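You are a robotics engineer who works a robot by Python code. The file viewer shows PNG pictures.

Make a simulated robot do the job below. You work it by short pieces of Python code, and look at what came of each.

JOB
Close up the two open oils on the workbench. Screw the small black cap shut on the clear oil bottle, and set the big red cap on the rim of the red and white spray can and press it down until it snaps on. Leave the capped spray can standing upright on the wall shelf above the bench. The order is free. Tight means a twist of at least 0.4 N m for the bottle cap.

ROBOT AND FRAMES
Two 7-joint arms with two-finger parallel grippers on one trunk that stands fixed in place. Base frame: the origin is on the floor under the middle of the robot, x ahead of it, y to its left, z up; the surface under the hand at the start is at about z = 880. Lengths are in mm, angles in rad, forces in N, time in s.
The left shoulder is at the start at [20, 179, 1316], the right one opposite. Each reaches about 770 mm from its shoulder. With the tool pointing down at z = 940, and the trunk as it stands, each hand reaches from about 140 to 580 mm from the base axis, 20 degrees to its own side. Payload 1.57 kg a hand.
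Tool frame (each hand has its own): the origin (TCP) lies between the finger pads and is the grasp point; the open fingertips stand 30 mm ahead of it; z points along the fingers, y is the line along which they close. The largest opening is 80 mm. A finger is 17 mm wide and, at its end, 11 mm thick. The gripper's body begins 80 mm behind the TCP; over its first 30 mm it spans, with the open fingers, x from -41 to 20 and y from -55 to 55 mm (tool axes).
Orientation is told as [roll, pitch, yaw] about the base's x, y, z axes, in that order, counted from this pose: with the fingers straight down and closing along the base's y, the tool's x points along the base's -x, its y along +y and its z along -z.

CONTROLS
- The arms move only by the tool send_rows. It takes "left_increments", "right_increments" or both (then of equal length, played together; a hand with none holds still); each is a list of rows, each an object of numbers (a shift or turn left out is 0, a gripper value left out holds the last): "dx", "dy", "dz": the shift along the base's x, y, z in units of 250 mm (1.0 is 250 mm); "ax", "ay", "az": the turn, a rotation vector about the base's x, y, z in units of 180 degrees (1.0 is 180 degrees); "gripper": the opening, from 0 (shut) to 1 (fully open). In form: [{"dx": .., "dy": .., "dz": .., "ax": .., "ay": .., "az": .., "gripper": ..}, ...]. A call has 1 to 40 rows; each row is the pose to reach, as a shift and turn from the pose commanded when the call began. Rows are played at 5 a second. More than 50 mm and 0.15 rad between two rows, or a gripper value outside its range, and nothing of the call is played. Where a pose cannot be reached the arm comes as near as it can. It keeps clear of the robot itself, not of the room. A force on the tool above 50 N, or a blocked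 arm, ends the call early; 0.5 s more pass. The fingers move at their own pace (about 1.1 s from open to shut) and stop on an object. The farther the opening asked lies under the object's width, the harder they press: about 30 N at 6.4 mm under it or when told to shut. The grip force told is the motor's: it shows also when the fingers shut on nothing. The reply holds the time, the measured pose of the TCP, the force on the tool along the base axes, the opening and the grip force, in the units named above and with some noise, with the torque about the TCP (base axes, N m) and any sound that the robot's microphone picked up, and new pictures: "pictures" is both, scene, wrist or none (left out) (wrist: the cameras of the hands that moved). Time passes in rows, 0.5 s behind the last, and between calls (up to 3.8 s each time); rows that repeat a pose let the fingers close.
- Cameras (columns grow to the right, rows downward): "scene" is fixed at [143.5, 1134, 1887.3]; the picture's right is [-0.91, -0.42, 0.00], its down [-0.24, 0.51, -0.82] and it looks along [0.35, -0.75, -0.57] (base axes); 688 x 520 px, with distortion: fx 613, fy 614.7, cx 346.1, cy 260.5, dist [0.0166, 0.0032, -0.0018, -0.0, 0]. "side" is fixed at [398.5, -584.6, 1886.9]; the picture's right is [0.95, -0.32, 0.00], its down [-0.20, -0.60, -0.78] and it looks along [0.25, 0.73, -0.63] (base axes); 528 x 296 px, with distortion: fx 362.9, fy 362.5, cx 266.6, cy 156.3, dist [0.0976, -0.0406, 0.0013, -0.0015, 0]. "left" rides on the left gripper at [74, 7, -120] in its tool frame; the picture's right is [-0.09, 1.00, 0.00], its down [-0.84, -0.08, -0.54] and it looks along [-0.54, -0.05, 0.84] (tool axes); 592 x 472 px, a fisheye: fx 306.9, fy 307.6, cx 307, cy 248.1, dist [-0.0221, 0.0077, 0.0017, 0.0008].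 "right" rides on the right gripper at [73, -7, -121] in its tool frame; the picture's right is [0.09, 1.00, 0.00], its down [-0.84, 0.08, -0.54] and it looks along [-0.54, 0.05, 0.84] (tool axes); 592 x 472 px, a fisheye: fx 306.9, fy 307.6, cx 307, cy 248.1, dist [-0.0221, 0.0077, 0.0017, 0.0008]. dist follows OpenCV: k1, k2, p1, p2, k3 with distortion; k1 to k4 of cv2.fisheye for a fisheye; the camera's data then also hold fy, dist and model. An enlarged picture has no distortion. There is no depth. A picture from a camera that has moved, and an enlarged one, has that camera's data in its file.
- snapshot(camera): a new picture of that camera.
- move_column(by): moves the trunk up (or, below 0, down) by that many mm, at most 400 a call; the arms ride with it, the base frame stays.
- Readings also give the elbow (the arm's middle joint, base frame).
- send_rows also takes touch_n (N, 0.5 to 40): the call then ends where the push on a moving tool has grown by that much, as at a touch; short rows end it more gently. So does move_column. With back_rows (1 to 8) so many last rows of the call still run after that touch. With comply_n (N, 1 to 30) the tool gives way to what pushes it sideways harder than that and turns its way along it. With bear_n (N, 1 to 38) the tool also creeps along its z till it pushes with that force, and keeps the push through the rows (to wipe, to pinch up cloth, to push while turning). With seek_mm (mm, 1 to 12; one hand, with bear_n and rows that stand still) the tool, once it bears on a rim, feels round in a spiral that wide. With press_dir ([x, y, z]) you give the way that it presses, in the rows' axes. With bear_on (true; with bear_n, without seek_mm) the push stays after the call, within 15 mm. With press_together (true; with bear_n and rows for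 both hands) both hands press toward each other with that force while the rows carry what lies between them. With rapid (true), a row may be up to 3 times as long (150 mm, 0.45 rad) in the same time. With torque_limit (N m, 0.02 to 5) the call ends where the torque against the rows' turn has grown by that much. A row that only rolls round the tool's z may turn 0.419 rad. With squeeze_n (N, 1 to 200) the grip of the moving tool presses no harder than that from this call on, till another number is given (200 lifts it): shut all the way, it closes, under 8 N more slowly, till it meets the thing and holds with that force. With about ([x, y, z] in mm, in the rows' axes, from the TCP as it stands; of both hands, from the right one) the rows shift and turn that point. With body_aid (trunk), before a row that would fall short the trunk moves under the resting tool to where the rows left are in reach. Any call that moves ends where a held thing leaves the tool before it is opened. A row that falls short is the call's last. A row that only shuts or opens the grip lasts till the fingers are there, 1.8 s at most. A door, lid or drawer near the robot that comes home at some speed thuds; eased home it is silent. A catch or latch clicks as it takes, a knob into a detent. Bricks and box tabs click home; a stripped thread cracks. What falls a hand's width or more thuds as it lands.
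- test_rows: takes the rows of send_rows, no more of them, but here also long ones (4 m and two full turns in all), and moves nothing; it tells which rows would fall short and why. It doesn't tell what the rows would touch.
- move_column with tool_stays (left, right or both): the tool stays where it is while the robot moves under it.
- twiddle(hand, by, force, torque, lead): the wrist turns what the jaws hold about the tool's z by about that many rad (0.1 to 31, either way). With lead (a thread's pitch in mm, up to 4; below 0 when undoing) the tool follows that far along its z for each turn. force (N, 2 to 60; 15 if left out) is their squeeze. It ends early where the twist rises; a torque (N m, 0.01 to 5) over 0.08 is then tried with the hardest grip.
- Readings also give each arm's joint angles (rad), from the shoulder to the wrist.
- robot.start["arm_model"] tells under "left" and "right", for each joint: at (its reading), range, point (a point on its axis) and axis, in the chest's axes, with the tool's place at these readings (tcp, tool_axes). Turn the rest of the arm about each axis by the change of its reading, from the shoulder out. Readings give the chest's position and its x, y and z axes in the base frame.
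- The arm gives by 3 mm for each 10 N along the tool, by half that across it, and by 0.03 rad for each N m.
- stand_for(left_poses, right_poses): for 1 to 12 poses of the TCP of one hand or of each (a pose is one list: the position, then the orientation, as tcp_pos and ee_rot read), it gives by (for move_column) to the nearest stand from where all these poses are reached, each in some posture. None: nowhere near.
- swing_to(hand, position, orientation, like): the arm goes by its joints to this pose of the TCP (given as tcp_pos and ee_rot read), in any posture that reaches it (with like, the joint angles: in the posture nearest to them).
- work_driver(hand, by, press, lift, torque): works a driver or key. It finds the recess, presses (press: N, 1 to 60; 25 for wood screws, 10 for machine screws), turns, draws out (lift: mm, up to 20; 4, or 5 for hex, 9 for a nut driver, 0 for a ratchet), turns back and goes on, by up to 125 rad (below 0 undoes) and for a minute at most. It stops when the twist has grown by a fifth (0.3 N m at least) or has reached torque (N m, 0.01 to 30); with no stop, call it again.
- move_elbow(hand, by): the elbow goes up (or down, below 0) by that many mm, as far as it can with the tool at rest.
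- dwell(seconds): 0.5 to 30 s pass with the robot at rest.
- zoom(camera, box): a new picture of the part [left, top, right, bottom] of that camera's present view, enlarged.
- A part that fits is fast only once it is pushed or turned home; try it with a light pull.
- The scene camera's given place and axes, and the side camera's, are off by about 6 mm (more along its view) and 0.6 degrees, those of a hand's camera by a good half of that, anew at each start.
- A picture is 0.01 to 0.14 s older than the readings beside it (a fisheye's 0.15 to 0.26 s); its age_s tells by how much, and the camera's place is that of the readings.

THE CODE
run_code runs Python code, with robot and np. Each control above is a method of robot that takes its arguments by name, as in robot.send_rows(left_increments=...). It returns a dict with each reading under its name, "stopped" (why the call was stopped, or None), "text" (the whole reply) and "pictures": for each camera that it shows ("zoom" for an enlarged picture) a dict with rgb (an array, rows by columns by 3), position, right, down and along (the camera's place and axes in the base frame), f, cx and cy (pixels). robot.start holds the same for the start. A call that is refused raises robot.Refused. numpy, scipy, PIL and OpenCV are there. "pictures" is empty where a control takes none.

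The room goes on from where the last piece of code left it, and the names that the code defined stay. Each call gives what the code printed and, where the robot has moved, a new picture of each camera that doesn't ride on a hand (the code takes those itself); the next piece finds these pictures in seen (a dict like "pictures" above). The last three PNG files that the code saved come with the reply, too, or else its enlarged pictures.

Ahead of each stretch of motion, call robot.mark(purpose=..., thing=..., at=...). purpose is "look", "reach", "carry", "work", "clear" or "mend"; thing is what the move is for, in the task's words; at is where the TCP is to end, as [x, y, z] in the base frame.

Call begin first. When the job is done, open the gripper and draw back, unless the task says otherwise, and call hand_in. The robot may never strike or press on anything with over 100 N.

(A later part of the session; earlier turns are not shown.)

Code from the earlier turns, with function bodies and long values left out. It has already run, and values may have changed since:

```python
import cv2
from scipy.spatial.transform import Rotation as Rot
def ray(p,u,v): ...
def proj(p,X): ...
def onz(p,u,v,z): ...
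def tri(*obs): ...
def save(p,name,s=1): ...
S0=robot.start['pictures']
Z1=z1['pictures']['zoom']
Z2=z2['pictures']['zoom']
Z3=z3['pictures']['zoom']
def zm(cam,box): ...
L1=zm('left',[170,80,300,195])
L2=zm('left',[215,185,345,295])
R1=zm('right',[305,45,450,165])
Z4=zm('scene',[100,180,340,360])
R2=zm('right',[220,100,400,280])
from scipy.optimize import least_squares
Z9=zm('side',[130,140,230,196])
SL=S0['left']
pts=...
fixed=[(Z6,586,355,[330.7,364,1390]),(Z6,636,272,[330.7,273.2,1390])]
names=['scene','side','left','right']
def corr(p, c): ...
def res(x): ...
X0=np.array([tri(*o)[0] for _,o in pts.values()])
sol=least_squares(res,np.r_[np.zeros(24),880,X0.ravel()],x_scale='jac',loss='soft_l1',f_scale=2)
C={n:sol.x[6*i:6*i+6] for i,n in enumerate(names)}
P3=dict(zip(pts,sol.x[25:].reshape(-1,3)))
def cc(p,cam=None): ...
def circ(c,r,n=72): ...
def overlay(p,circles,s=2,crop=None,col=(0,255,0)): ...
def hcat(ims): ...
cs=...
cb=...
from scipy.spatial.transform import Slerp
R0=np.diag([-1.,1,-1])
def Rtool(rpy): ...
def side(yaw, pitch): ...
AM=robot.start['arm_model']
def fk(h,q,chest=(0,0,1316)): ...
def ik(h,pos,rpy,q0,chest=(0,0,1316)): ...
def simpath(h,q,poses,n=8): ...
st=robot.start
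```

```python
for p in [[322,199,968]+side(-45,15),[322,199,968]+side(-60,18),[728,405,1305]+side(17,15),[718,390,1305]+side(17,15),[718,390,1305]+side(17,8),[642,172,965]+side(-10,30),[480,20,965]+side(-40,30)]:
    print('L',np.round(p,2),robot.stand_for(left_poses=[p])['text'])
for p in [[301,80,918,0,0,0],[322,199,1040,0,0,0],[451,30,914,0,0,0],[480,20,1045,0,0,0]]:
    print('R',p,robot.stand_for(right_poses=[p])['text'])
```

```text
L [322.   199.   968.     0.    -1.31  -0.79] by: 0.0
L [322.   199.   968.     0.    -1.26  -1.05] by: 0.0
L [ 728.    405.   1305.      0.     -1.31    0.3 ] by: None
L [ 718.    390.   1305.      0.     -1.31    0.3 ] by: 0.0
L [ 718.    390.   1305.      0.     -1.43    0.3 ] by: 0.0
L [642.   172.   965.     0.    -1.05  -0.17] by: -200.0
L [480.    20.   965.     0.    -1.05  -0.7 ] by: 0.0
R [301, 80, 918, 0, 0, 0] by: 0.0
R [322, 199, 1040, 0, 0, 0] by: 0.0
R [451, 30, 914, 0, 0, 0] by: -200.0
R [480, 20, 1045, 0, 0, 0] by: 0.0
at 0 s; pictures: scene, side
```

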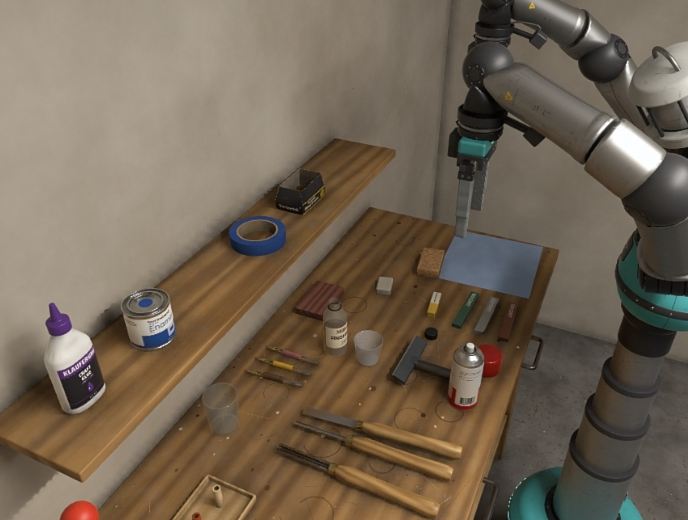

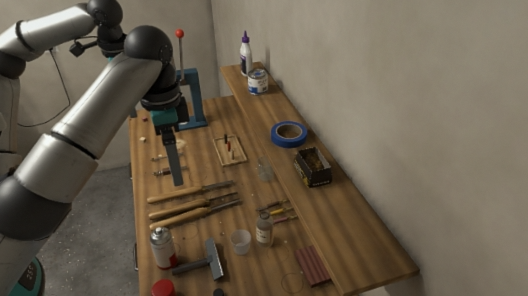

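```python
from scipy.interpolate import PchipInterpolator
last=dict(robot.start)
cmd={h:[np.array(last[h+'_tcp_pos'],float),Rot.from_euler('xyz',last[h+'_ee_rot'])] for h in('left','right')}
def sync(h):
    cmd[h]=[np.array(last[h+'_tcp_pos'],float),Rot.from_euler('xyz',last[h+'_ee_rot'])]
def RR(r): return r if isinstance(r,Rot) else Rot.from_euler('xyz',r)
def row(h,p,r,g=None,base=None):
    b=base or cmd[h];d=(np.array(p,float)-b[0])/250;a=(RR(r)*b[1].inv()).as_rotvec()/np.pi
    o=dict(dx=d[0],dy=d[1],dz=d[2],ax=a[0],ay=a[1],az=a[2]);o={k:float(v) for k,v in o.items()}
    if g is not None:o['gripper']=float(g)
    return o
def curve(h,wps,base=None):
    b=base or cmd[h];P=[b[0]];Rs=[b[1]]
    for p,r in wps: P.append(np.array(p,float));Rs.append(Rs[-1] if r is None else RR(r))
    P=np.array(P);V=np.array([(r*Rs[0].inv()).as_rotvec() for r in Rs])
    s=np.r_[0,np.cumsum(np.maximum(np.maximum(np.linalg.norm(np.diff(P,axis=0),axis=1),330*np.linalg.norm(np.diff(V,axis=0),axis=1)),1e-3))]
    fp=PchipInterpolator(s,P);fv=PchipInterpolator(s,V);ss=np.linspace(0,s[-1],400)
    L=np.r_[0,np.cumsum(np.maximum(np.linalg.norm(np.diff(fp(ss),axis=0),axis=1),330*np.linalg.norm(np.diff(fv(ss),axis=0),axis=1))+1e-9)]
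    return (lambda u:(fp(np.interp(u*L[-1],L,ss)),Rot.from_rotvec(fv(np.interp(u*L[-1],L,ss)))*Rs[0])),L[-1]
def prof(n):
    k=max(1,min(4,n//2));v=np.minimum(1,np.minimum(np.arange(n)+.6,n-np.arange(n)-.4)/k);return np.cumsum(v)/v.sum()
def plan(left=None,right=None,step=42,n=None):
    cv={h:curve(h,w) for h,w in(('left',left),('right',right)) if w}
    L=max(c[1] for c in cv.values())
    if n is None:
        n=2
        while np.diff(np.r_[0,prof(n)]).max()*L>step:n+=1
    return {h:[c[0](u) for u in prof(n)] for h,c in cv.items()}
def mk(pl,grip=None):
    kw={}
    for h,ps in pl.items():
        g=(grip or {}).get(h,{})
        n=len(ps);g={k%n:v for k,v in g.items()}
        kw[h+'_increments']=[row(h,p,r,g.get(i)) for i,(p,r) in enumerate(ps)]
    return kw
def show(r,hs=('left','right')):
    print('t',r.get('time'),'stopped:',r['stopped'],'chest',r.get('chest position'))
    for h in hs: print(' ',h,r.get(h+'_tcp_pos'),r.get(h+'_ee_rot'),'F',r.get(h+'_wrist_force'),'T',r.get(h+'_ft_torque'),'gap',r.get(h+'_finger_gap'),'grip',r.get(h+'_grasp_force'),'q',r.get(h+'_joint angles'),'elbow',r.get(h+'_elbow'))
def run(pl,grip=None,**k):
    global last
    r=robot.send_rows(**mk(pl,grip),**k);last={**last,**r}
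    for h,ps in pl.items():
        if r['stopped'] or 'bear_n' in k or 'comply_n' in k: sync(h)
        else: cmd[h]=[np.array(ps[-1][0],float),RR(ps[-1][1])]
    print(r['text']);return r
def test(pl): print(robot.test_rows(**mk(pl))['text'])
def axis(rpy): return Rtool(rpy)[:,2]
CAN=np.array([322,199.1]);RED=np.array([300.8,80.5])
oL=side(-45,15);gL=np.r_[CAN,966]
preL=gL-95*axis(oL)
pl=plan(left=[(preL+[0,15,110],side(-40,25)),(preL,oL)],right=[([305,76,1130],[0,0,0]),(np.r_[RED,1020],[0,0,0])])
print(len(pl['left']));test(pl)
test({'left':[(preL+[0,15,110],side(-40,25)),(preL,oL),(gL,oL),(gL+[10,10,100],oL),([560,350,1335],side(10,15)),([725,395,1325],side(17,15)),([725,395,1303],side(17,15))]})
test({'left':[(preL+[0,15,110],side(-40,25)),(preL,oL),(preL,oL),(gL,oL),(gL,oL),(gL,oL)],'right':[([305,76,1130],[0,0,0]),(np.r_[RED,918],[0,0,0]),(np.r_[RED,1100],[0,0,0]),(np.r_[CAN,1100],[0,0,0]),(np.r_[CAN,1060],[0,0,0]),(np.r_[CAN,1030],[0,0,0])]})
Za=zm('scene',[420,30,600,250]);Za['cam']='scene'
```

```text
18
every row is in reach
every row is in reach
every row is in reach
at 0 s; pictures: scene, side, 032_zoom.png
```

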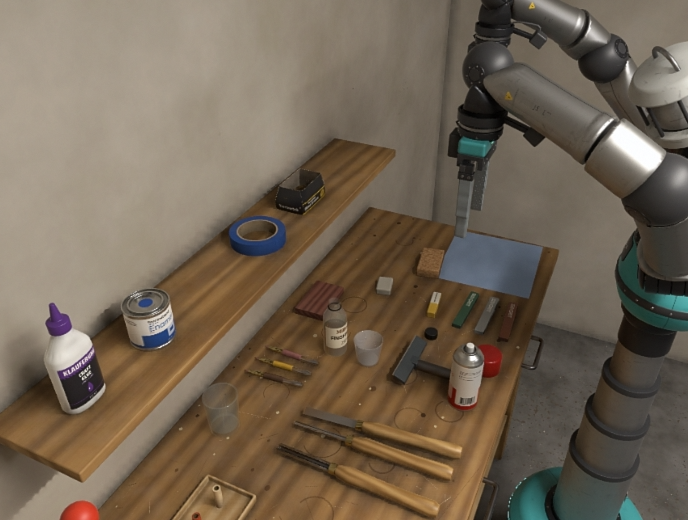

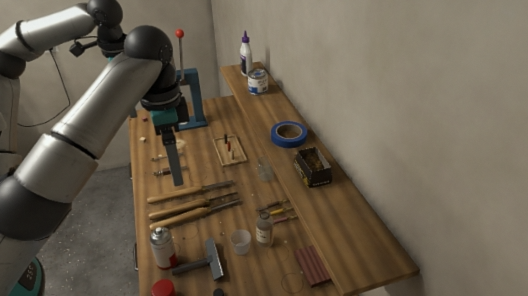

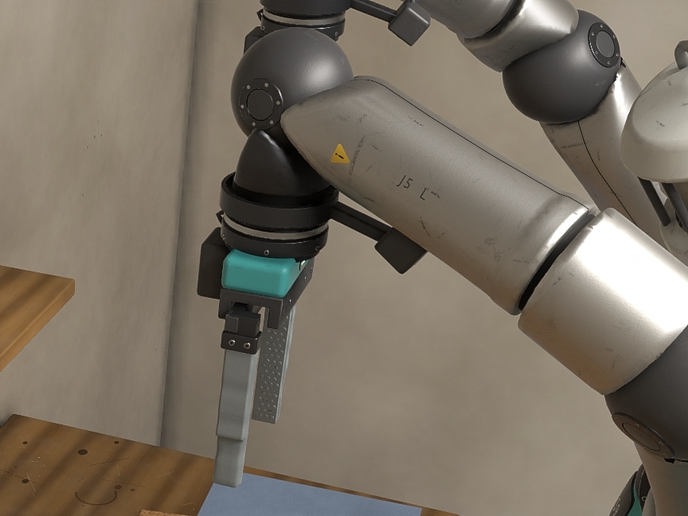

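```python
robot.mark(purpose='reach',thing='big red cap (right hand) and spray can (left hand)',at=[300.8,80.5,918])
r=run(pl,pictures='wrist')
W1=r['pictures']
save(W1['left'],'l.png',1.6);save(W1['right'],'r.png',1.6)
```

```text
time: 4.0
left_tcp_pos: [256.7, 264.1, 990.2]
left_ee_rot: [-0.003, -1.309, -0.788]
left_wrist_force: [0.0, -0.5, -1.2]
left_ft_torque: [0.02, 0.01, 0.01]
left_finger_gap: 79.8
left_grasp_force: 0.1
left_joint angles: [-0.377, 0.031, 0.871, 1.923, 1.618, -1.611, -1.457]
left_elbow: [-67.1, 210.5, 1039.2]
right_tcp_pos: [301.7, 80.1, 1019.1]
right_ee_rot: [0.002, 0.0, 0.0]
right_wrist_force: [0.6, 0.0, 0.2]
right_ft_torque: [0.02, 0.02, -0.02]
right_finger_gap: 79.8
right_grasp_force: 0.0
right_joint angles: [1.97, -0.129, -2.264, 1.806, -1.244, 0.794, -1.487]
right_elbow: [290.5, -119.6, 1410.9]
left joints allow a turn about the tool's z of: [1.396, -5.236]
right joints allow a turn about the tool's z of: [2.094, -1.571]
trunk travel left (down, up): [-369.0, 201.0]
chest position: [0.2, -0.4, 1316.2]
chest axes: [[1.0, 0.0, -0.0001], [0.0, 1.0, 0.0], [0.0001, 0.0, 1.0]]
at 4 s; pictures: scene, side, l.png, r.png
```

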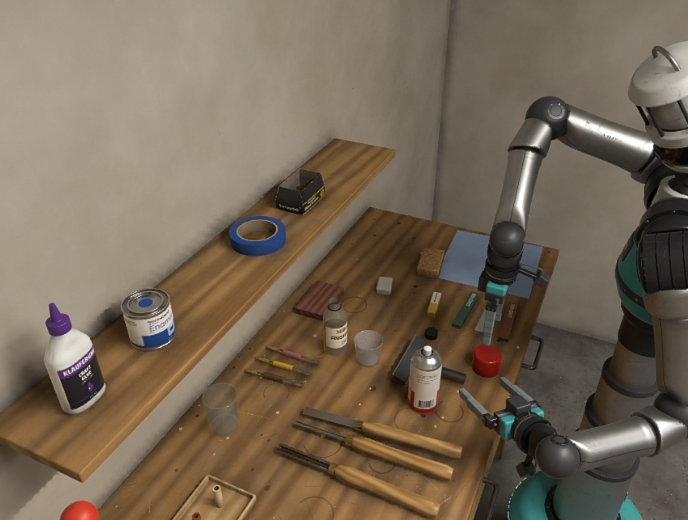

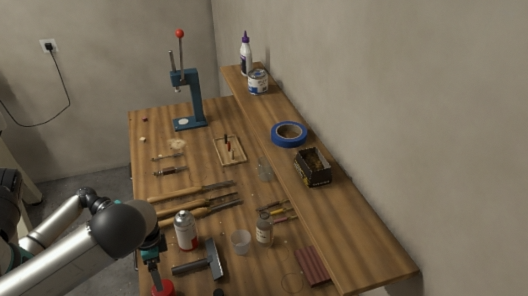

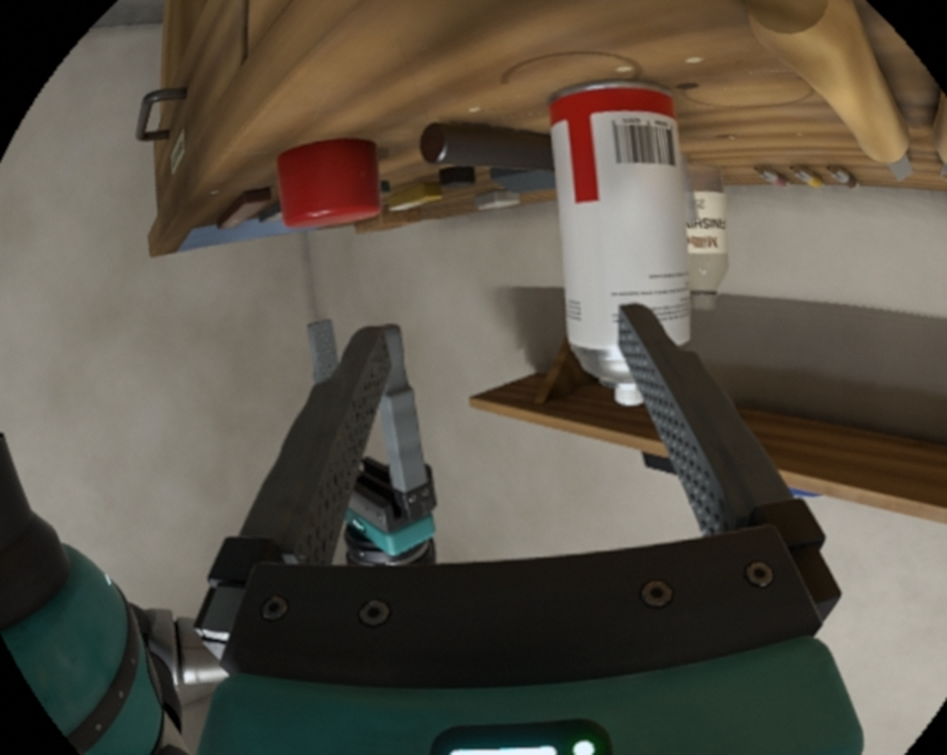

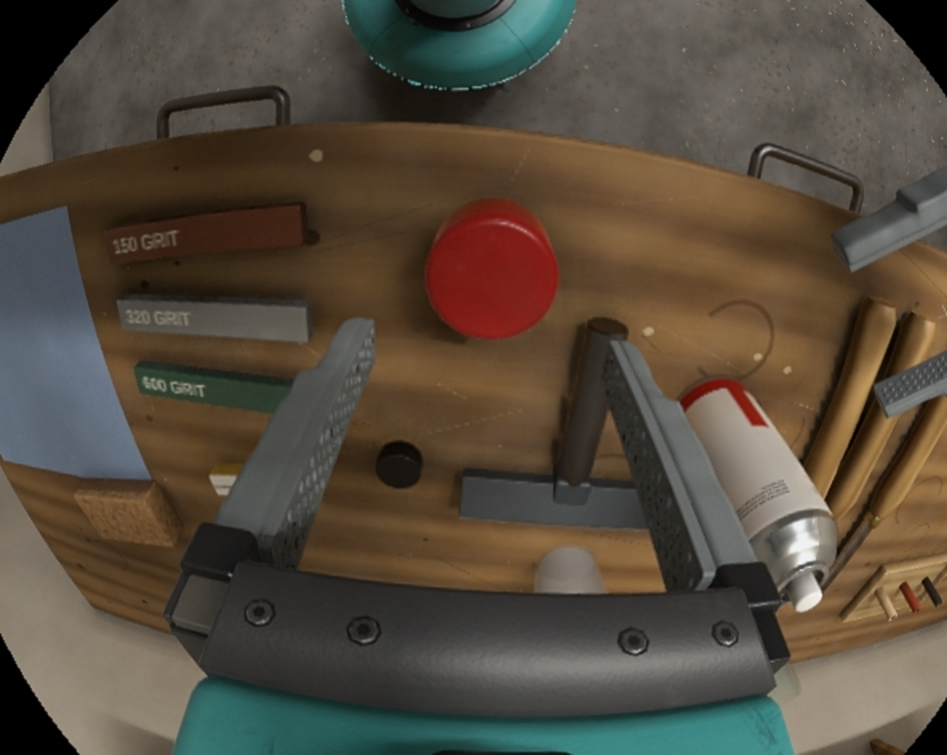

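```python
Y1=zm('scene',[380,320,510,420]);Y1['cam']='scene'
Y2=zm('side',[150,200,290,290]);Y2['cam']='side'
for h in W1: W1[h]['cam']=h
print(tri((cc(W1['left']),629/1.6,403/1.6),(cc(W1['right']),808/1.6,603/1.6),(cc(seen['scene'],'scene'),427.5,347),(cc(seen['side'],'side'),182.5,212)))
d=np.abs(cv2.GaussianBlur(seen['scene']['rgb'].astype(float),(0,0),1)-cv2.GaussianBlur(S0['scene']['rgb'].astype(float),(0,0),1)).sum(2)
save(np.clip(d*3,0,255),'d.png');save(Y1,'y1.png');save(Y2,'y2.png',2)
```

```text
(array([ 393.3,  236.2, 1042.2]), [10.3, 3.9, 6.7, 5.4])
at 4 s; pictures: d.png, y1.png, y2.png
```

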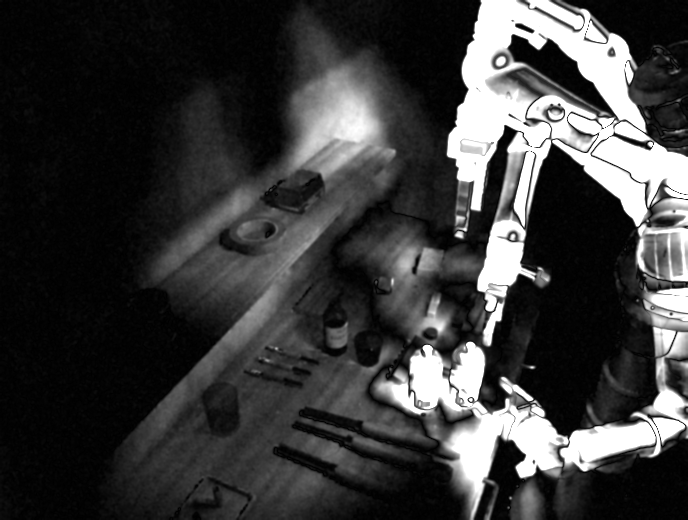

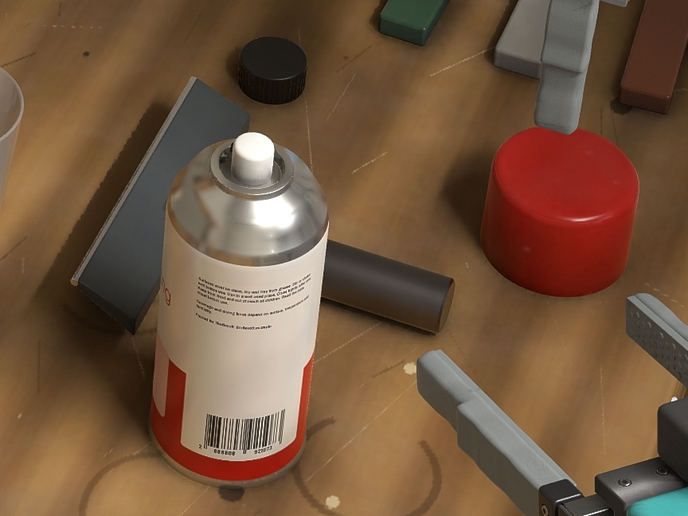

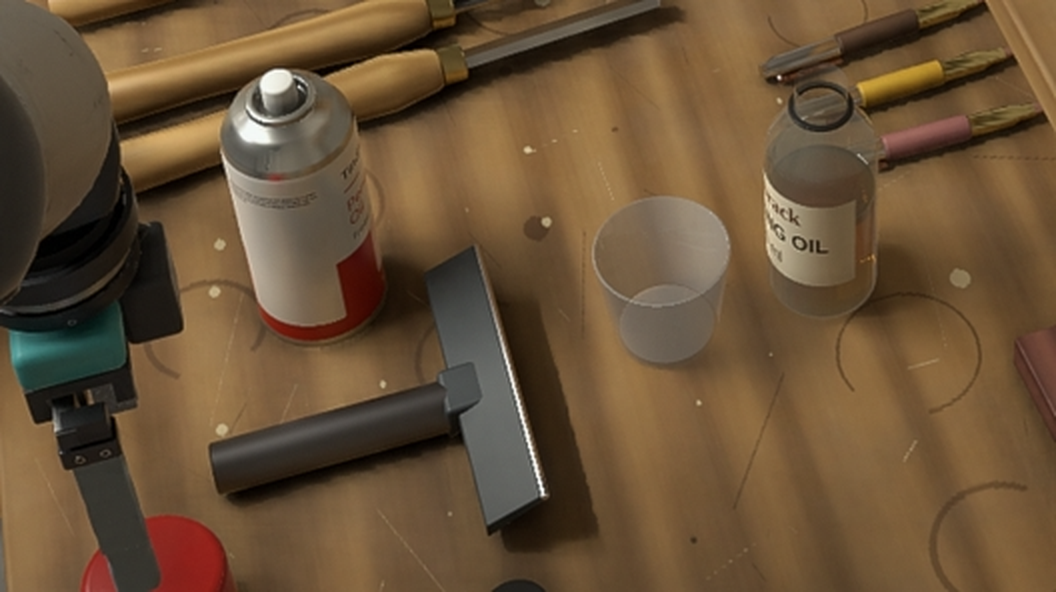

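```python
def snap(c):
    p=robot.snapshot(camera=c)['pictures'];p=p[c] if c in p else list(p.values())[0];p['cam']=c;return p
def zm(cam,box):
    p=robot.zoom(camera=cam,box=[int(round(b)) for b in box])['pictures']['zoom'];p['cam']=cam;return p
WL=snap('left');WR=snap('right')
X,e=tri((cc(Y1),254,146),(cc(Y2),139,39.5));print(X,e)
CAN=X[:2]
def cancirc(c): return [([*c,881.8],32),([*c,1003],32),([*c,1025],16),([*c,1040.7],8)]
cs=cancirc(CAN)+[([*RED,925.5],31.5),([*RED,881.8],31.5),([451.1,29.5,897.8],15.5),([451.1,29.5,881.8],15.5)]
save(overlay(cc(WL),cs,3,[150,20,490,300]),'l.png');save(overlay(cc(WR),cs,3,[200,100,560,410]),'r.png');save(overlay(cc(Y1),cs,1.6),'y1.png')
```

```text
[ 397.   244.2 1040.4] [0.2, 0.2]
at 4 s; pictures: l.png, r.png, y1.png
```

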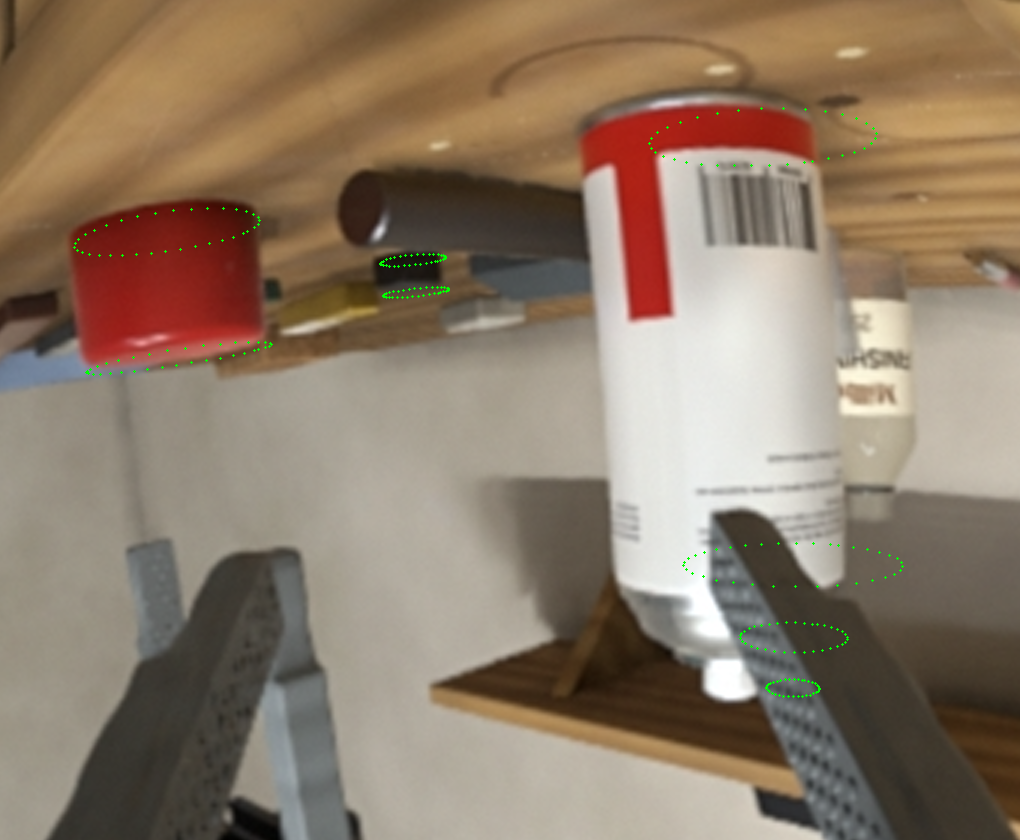

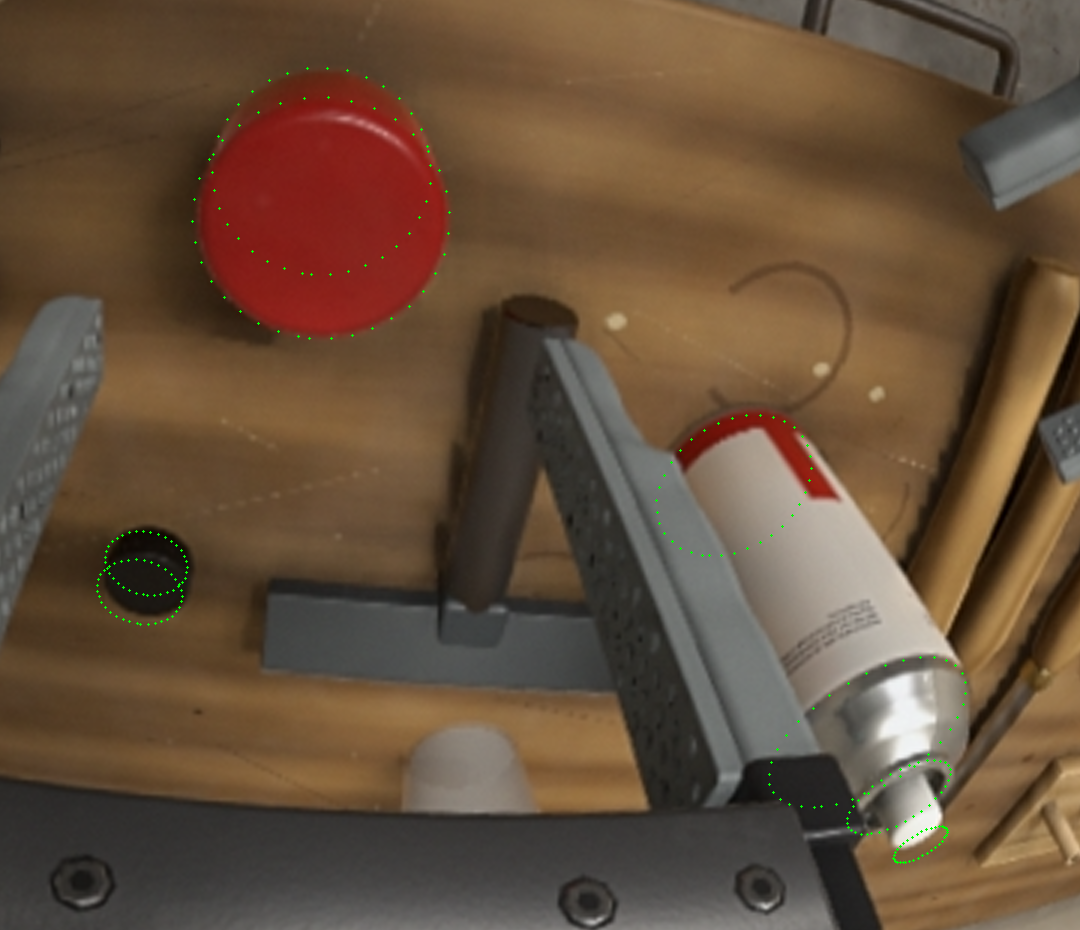

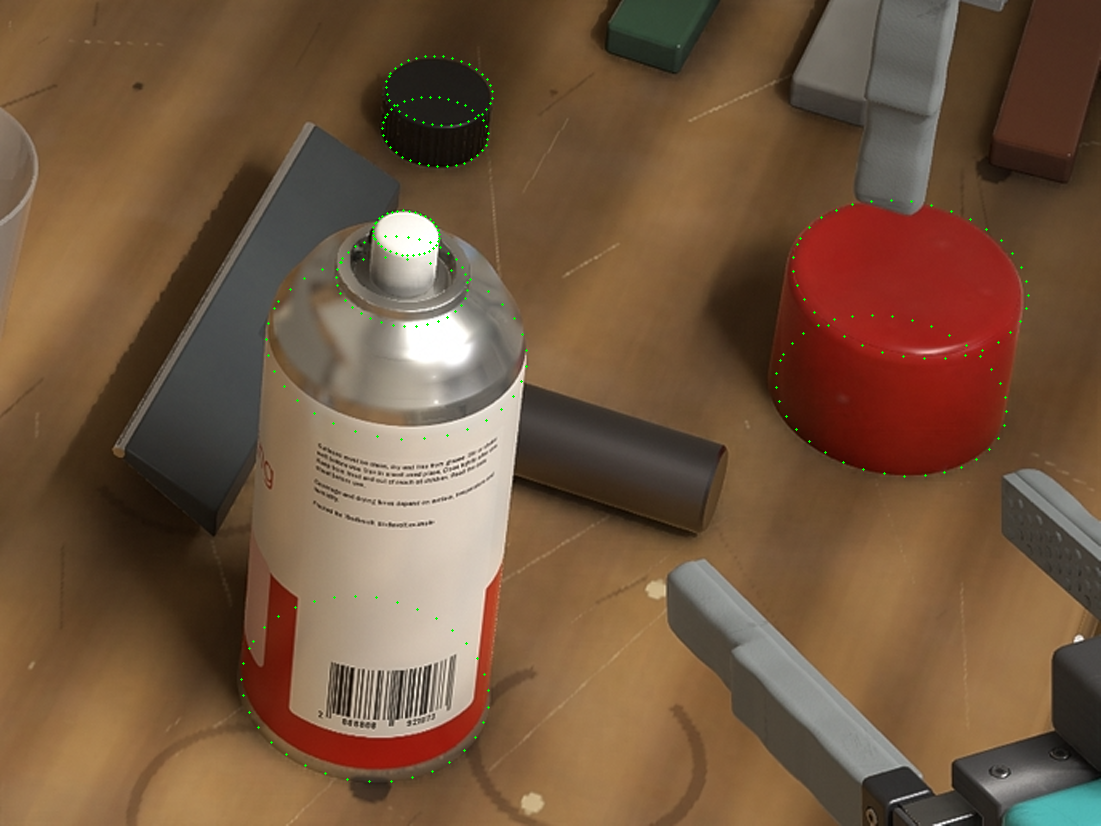

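```python
RED=np.array([301.2,80.6])
robot.mark(purpose='reach',thing='big red cap',at=[*RED,919])
pl=plan(right=[([*RED,919],[0,0,0])],step=28)
pl['right'].append(pl['right'][-1])
r=run(pl,grip={'right':{-1:0.0}})
WL=snap('left');WR=snap('right')
Y1=zm('scene',[380,320,510,420]);Y2=zm('side',[150,200,290,290])
cs=cancirc(CAN)+[([*RED,925.5],31.5),([*RED,881.8],31.5),([451.1,29.5,897.8],15.5),([451.1,29.5,881.8],15.5)]
save(overlay(cc(WL),cs,3,[150,20,490,300]),'l.png');save(overlay(cc(WR),cs,2),'r.png');save(hcat([overlay(cc(Y1),cs,1.5),overlay(cc(Y2),cs,2.5,[50,0,300,296])]),'y1.png')
```

```text
time: 6.6
left_tcp_pos: [256.4, 264.3, 990.5]
left_ee_rot: [-0.002, -1.304, -0.786]
left_wrist_force: [0.4, 0.1, 0.6]
left_ft_torque: [-0.02, -0.01, 0.0]
left_finger_gap: 79.8
left_grasp_force: 0.1
left_joint angles: [-0.377, 0.031, 0.871, 1.923, 1.616, -1.611, -1.457]
left_elbow: [-69.6, 210.8, 1039.0]
right_tcp_pos: [299.6, 79.7, 917.1]
right_ee_rot: [0.002, -0.001, 0.0]
right_wrist_force: [-0.7, 1.2, -0.2]
right_ft_torque: [-0.01, 0.0, 0.0]
right_finger_gap: 65.0
right_grasp_force: 30.3
right_joint angles: [1.559, -0.082, -2.243, 1.634, -1.639, 0.901, -1.398]
right_elbow: [311.1, -131.0, 1294.8]
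right joints allow a turn about the tool's z of: [5.061, -1.571]
trunk travel left (down, up): [-369.0, 201.0]
chest position: [0.3, -0.8, 1317.0]
chest axes: [[1.0, 0.0, 0.0], [0.0, 1.0, 0.0], [0.0, 0.0, 1.0]]
at 7 s; pictures: scene, side, l.png, r.png, y1.png
```

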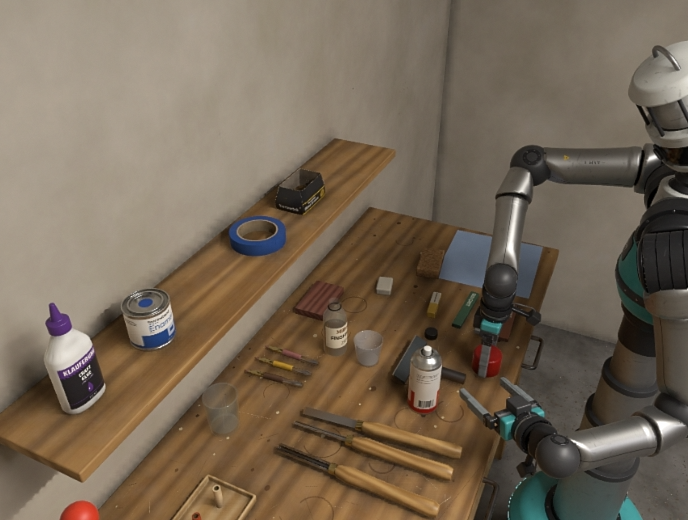

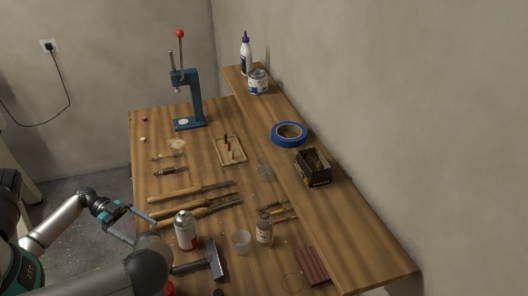

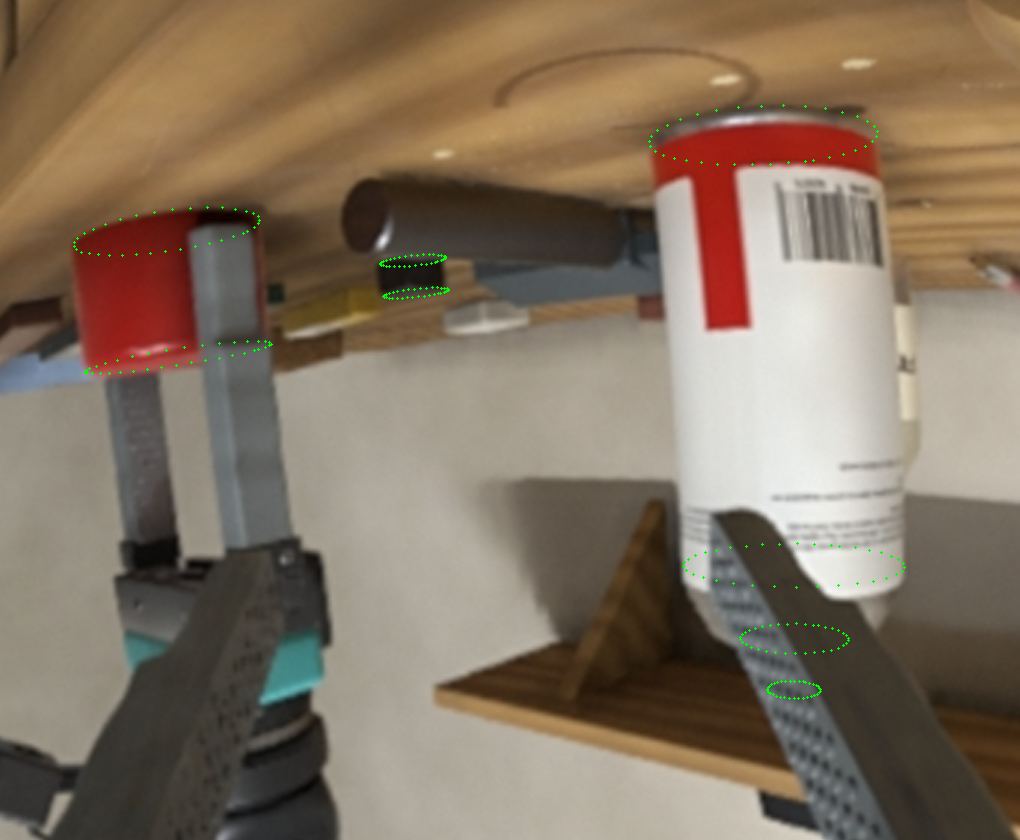

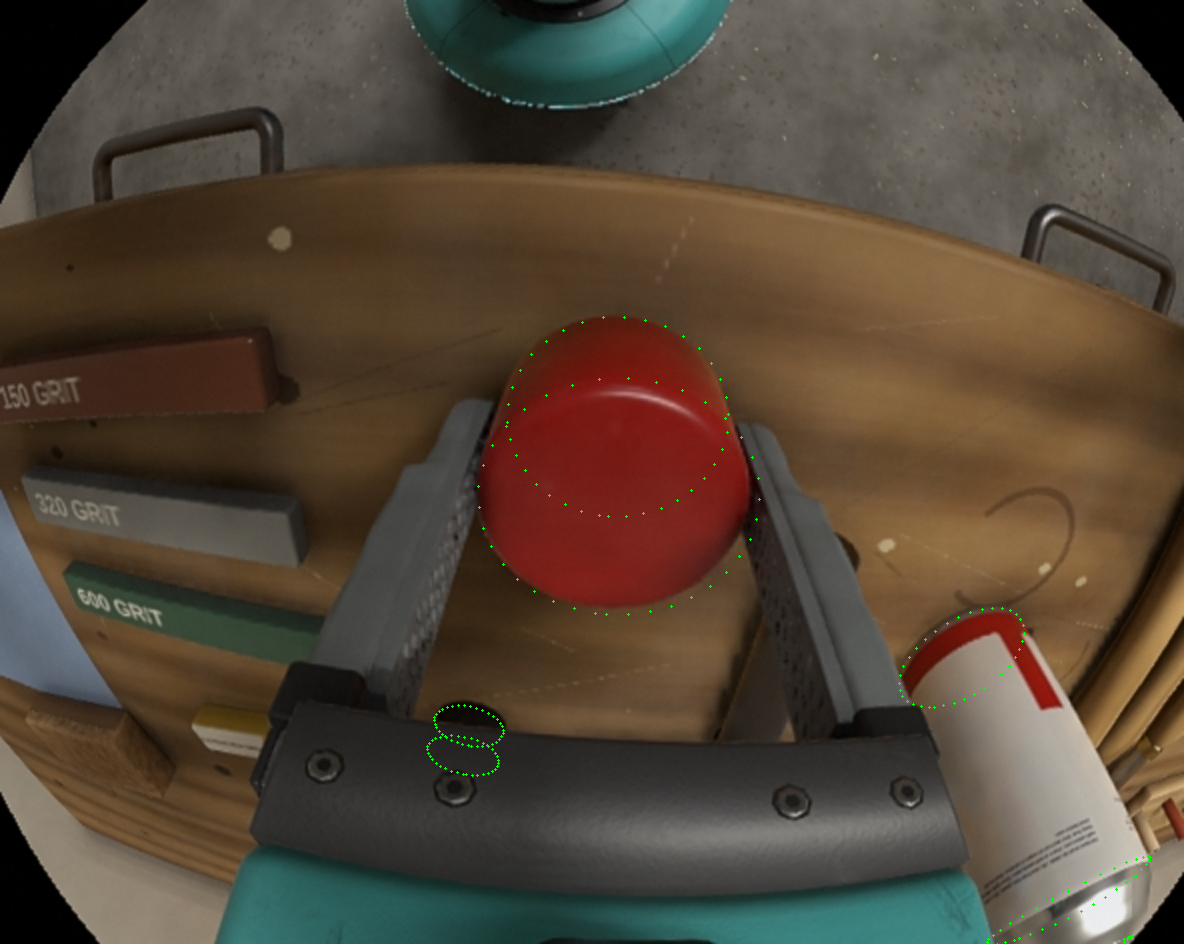

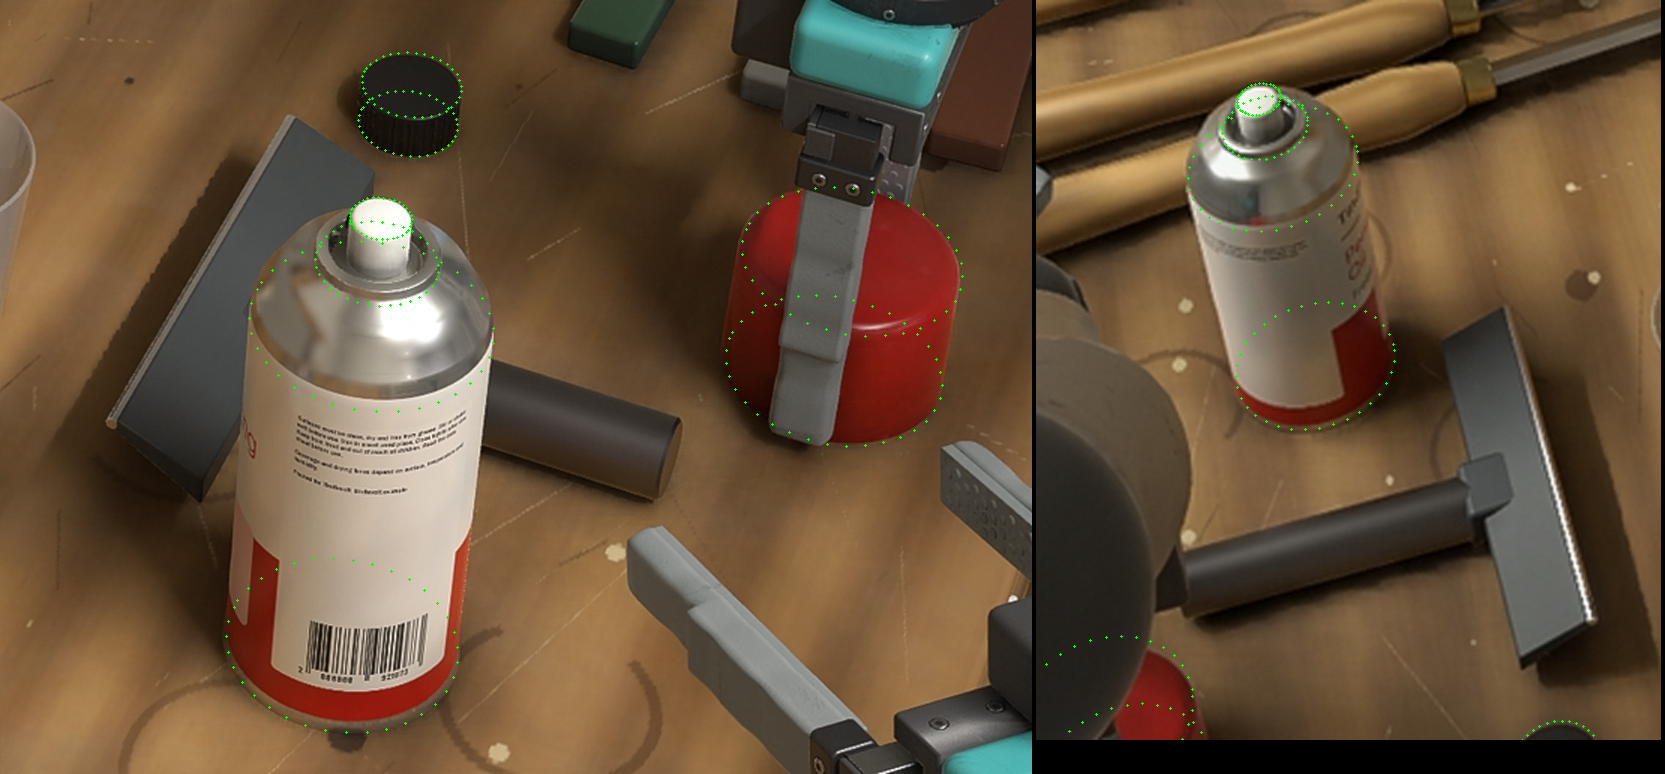

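```python
WRred=WR;tcpRed=np.array(last['right_tcp_pos'])
test({'right':[([*RED,1105],[0,0,0]),([*CAN,1105],[0,0,0]),([*CAN,1035],[0,0,0])]})
oL=side(-18,15);gL=np.r_[CAN,967]
SP=np.array([326.,210]);oL2=side(-40,15)
pl=plan(left=[(gL-70*axis(oL),oL),(gL-35*axis(oL),oL),(gL,oL)],right=[([*RED,980],[0,0,0]),([305,100,1110],[0,0,0])],step=32)
print(len(pl['left']));test(pl)
for p,r_ in pl['left']: print(p.round(1),r_.as_euler('xyz').round(3))
test({'left':[(gL,oL),([*SP,967],oL2),([*SP,967],oL2),([*SP,967],oL2)],'right':[([305,100,1110],[0,0,0]),([*SP,1110],[0,0,0]),([*SP,1060],[0,0,0]),([*SP,1020],[0,0,0])]})
```

```text
right hand would fall short: row 2, 3 (row 2: joint 2 at its end (1 is at the shoulder); short by 36.0 mm and 0.0 rad; no clear posture reaches the last pose from here; it does with the tool turned by [0.192, -0.192, 0.0] rad about the base axes; with body_aid the robot looks for a place from which the rows are in reach)
12
every row is in reach
[257.5 264.  990.6] [-0.    -1.309 -0.772]
[258.6 264.2 990.6] [-0.    -1.309 -0.736]
[261.1 264.4 990.5] [-0.    -1.309 -0.679]
[266.3 264.6 990.3] [-0.    -1.309 -0.599]
[274.9 264.8 989.9] [-0.    -1.309 -0.51 ]
[288.2 265.  989. ] [ 0.    -1.309 -0.421]
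[312.  265.1 987.2] [ 0.    -1.309 -0.336]
[340.9 263.6 983.4] [ 0.    -1.309 -0.314]
[364.7 254.7 976.1] [ 0.    -1.309 -0.314]
[382.2 249.  971.2] [ 0.    -1.309 -0.314]
[393.  245.5 968.1] [ 0.    -1.309 -0.314]
[397.  244.2 967. ] [ 0.    -1.309 -0.314]
every row is in reach
at 7 s; pictures: scene, side
```

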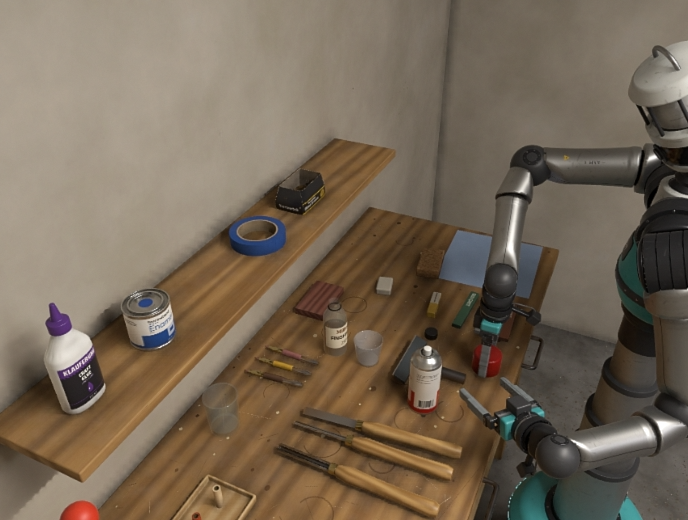

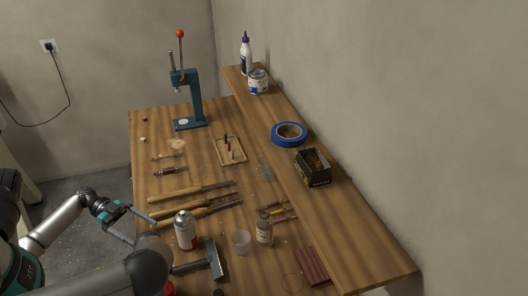

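```python
robot.mark(purpose='reach',thing='spray can (left hand), while the right hand lifts the red cap',at=[float(v) for v in gL])
for h in pl: pl[h].append(pl[h][-1])
r=run(pl,grip={'left':{-1:0.0}})
WL=snap('left');WR=snap('right')
Y1=zm('scene',[380,320,510,420]);Y2=zm('side',[150,200,290,290])
def cancirc(c,dz=0): return [([*c,881.8+dz],32),([*c,1007+dz],32),([*c,1028+dz],16),([*c,1040.7+dz],8)]
cs=cancirc(CAN)
save(overlay(cc(WL),cs,1.6),'l.png');save(overlay(cc(WR),cs,1.6),'r.png');save(hcat([overlay(cc(Y1),cs,1.5),overlay(cc(Y2),cs,2.5,[0,0,300,296])]),'y1.png')
```

```text
time: 10.3
left_tcp_pos: [395.7, 244.8, 967.1]
left_ee_rot: [-0.001, -1.308, -0.312]
left_wrist_force: [-0.2, -0.3, -0.1]
left_ft_torque: [-0.06, 0.02, 0.04]
left_finger_gap: 65.7
left_grasp_force: 29.4
left_joint angles: [-0.187, -0.183, 0.632, 1.916, 1.169, -1.023, -1.297]
left_elbow: [-14.0, 145.2, 1028.6]
right_tcp_pos: [303.9, 100.1, 1110.3]
right_ee_rot: [0.002, -0.001, 0.0]
right_wrist_force: [0.3, -1.2, -1.1]
right_ft_torque: [0.0, -0.01, -0.01]
right_finger_gap: 65.0
right_grasp_force: 30.5
right_joint angles: [1.934, 0.01, -1.901, 1.777, -1.26, 1.196, -1.496]
right_elbow: [297.0, -157.4, 1409.8]
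left joints allow a turn about the tool's z of: [5.236, 0.0]
right joints allow a turn about the tool's z of: [4.189, -1.571]
trunk travel left (down, up): [-369.0, 201.0]
chest position: [0.2, -0.1, 1315.0]
chest axes: [[1.0, 0.0, 0.0], [0.0, 1.0, 0.0], [0.0, 0.0, 1.0]]
at 10 s; pictures: scene, side, l.png, r.png, y1.png
```

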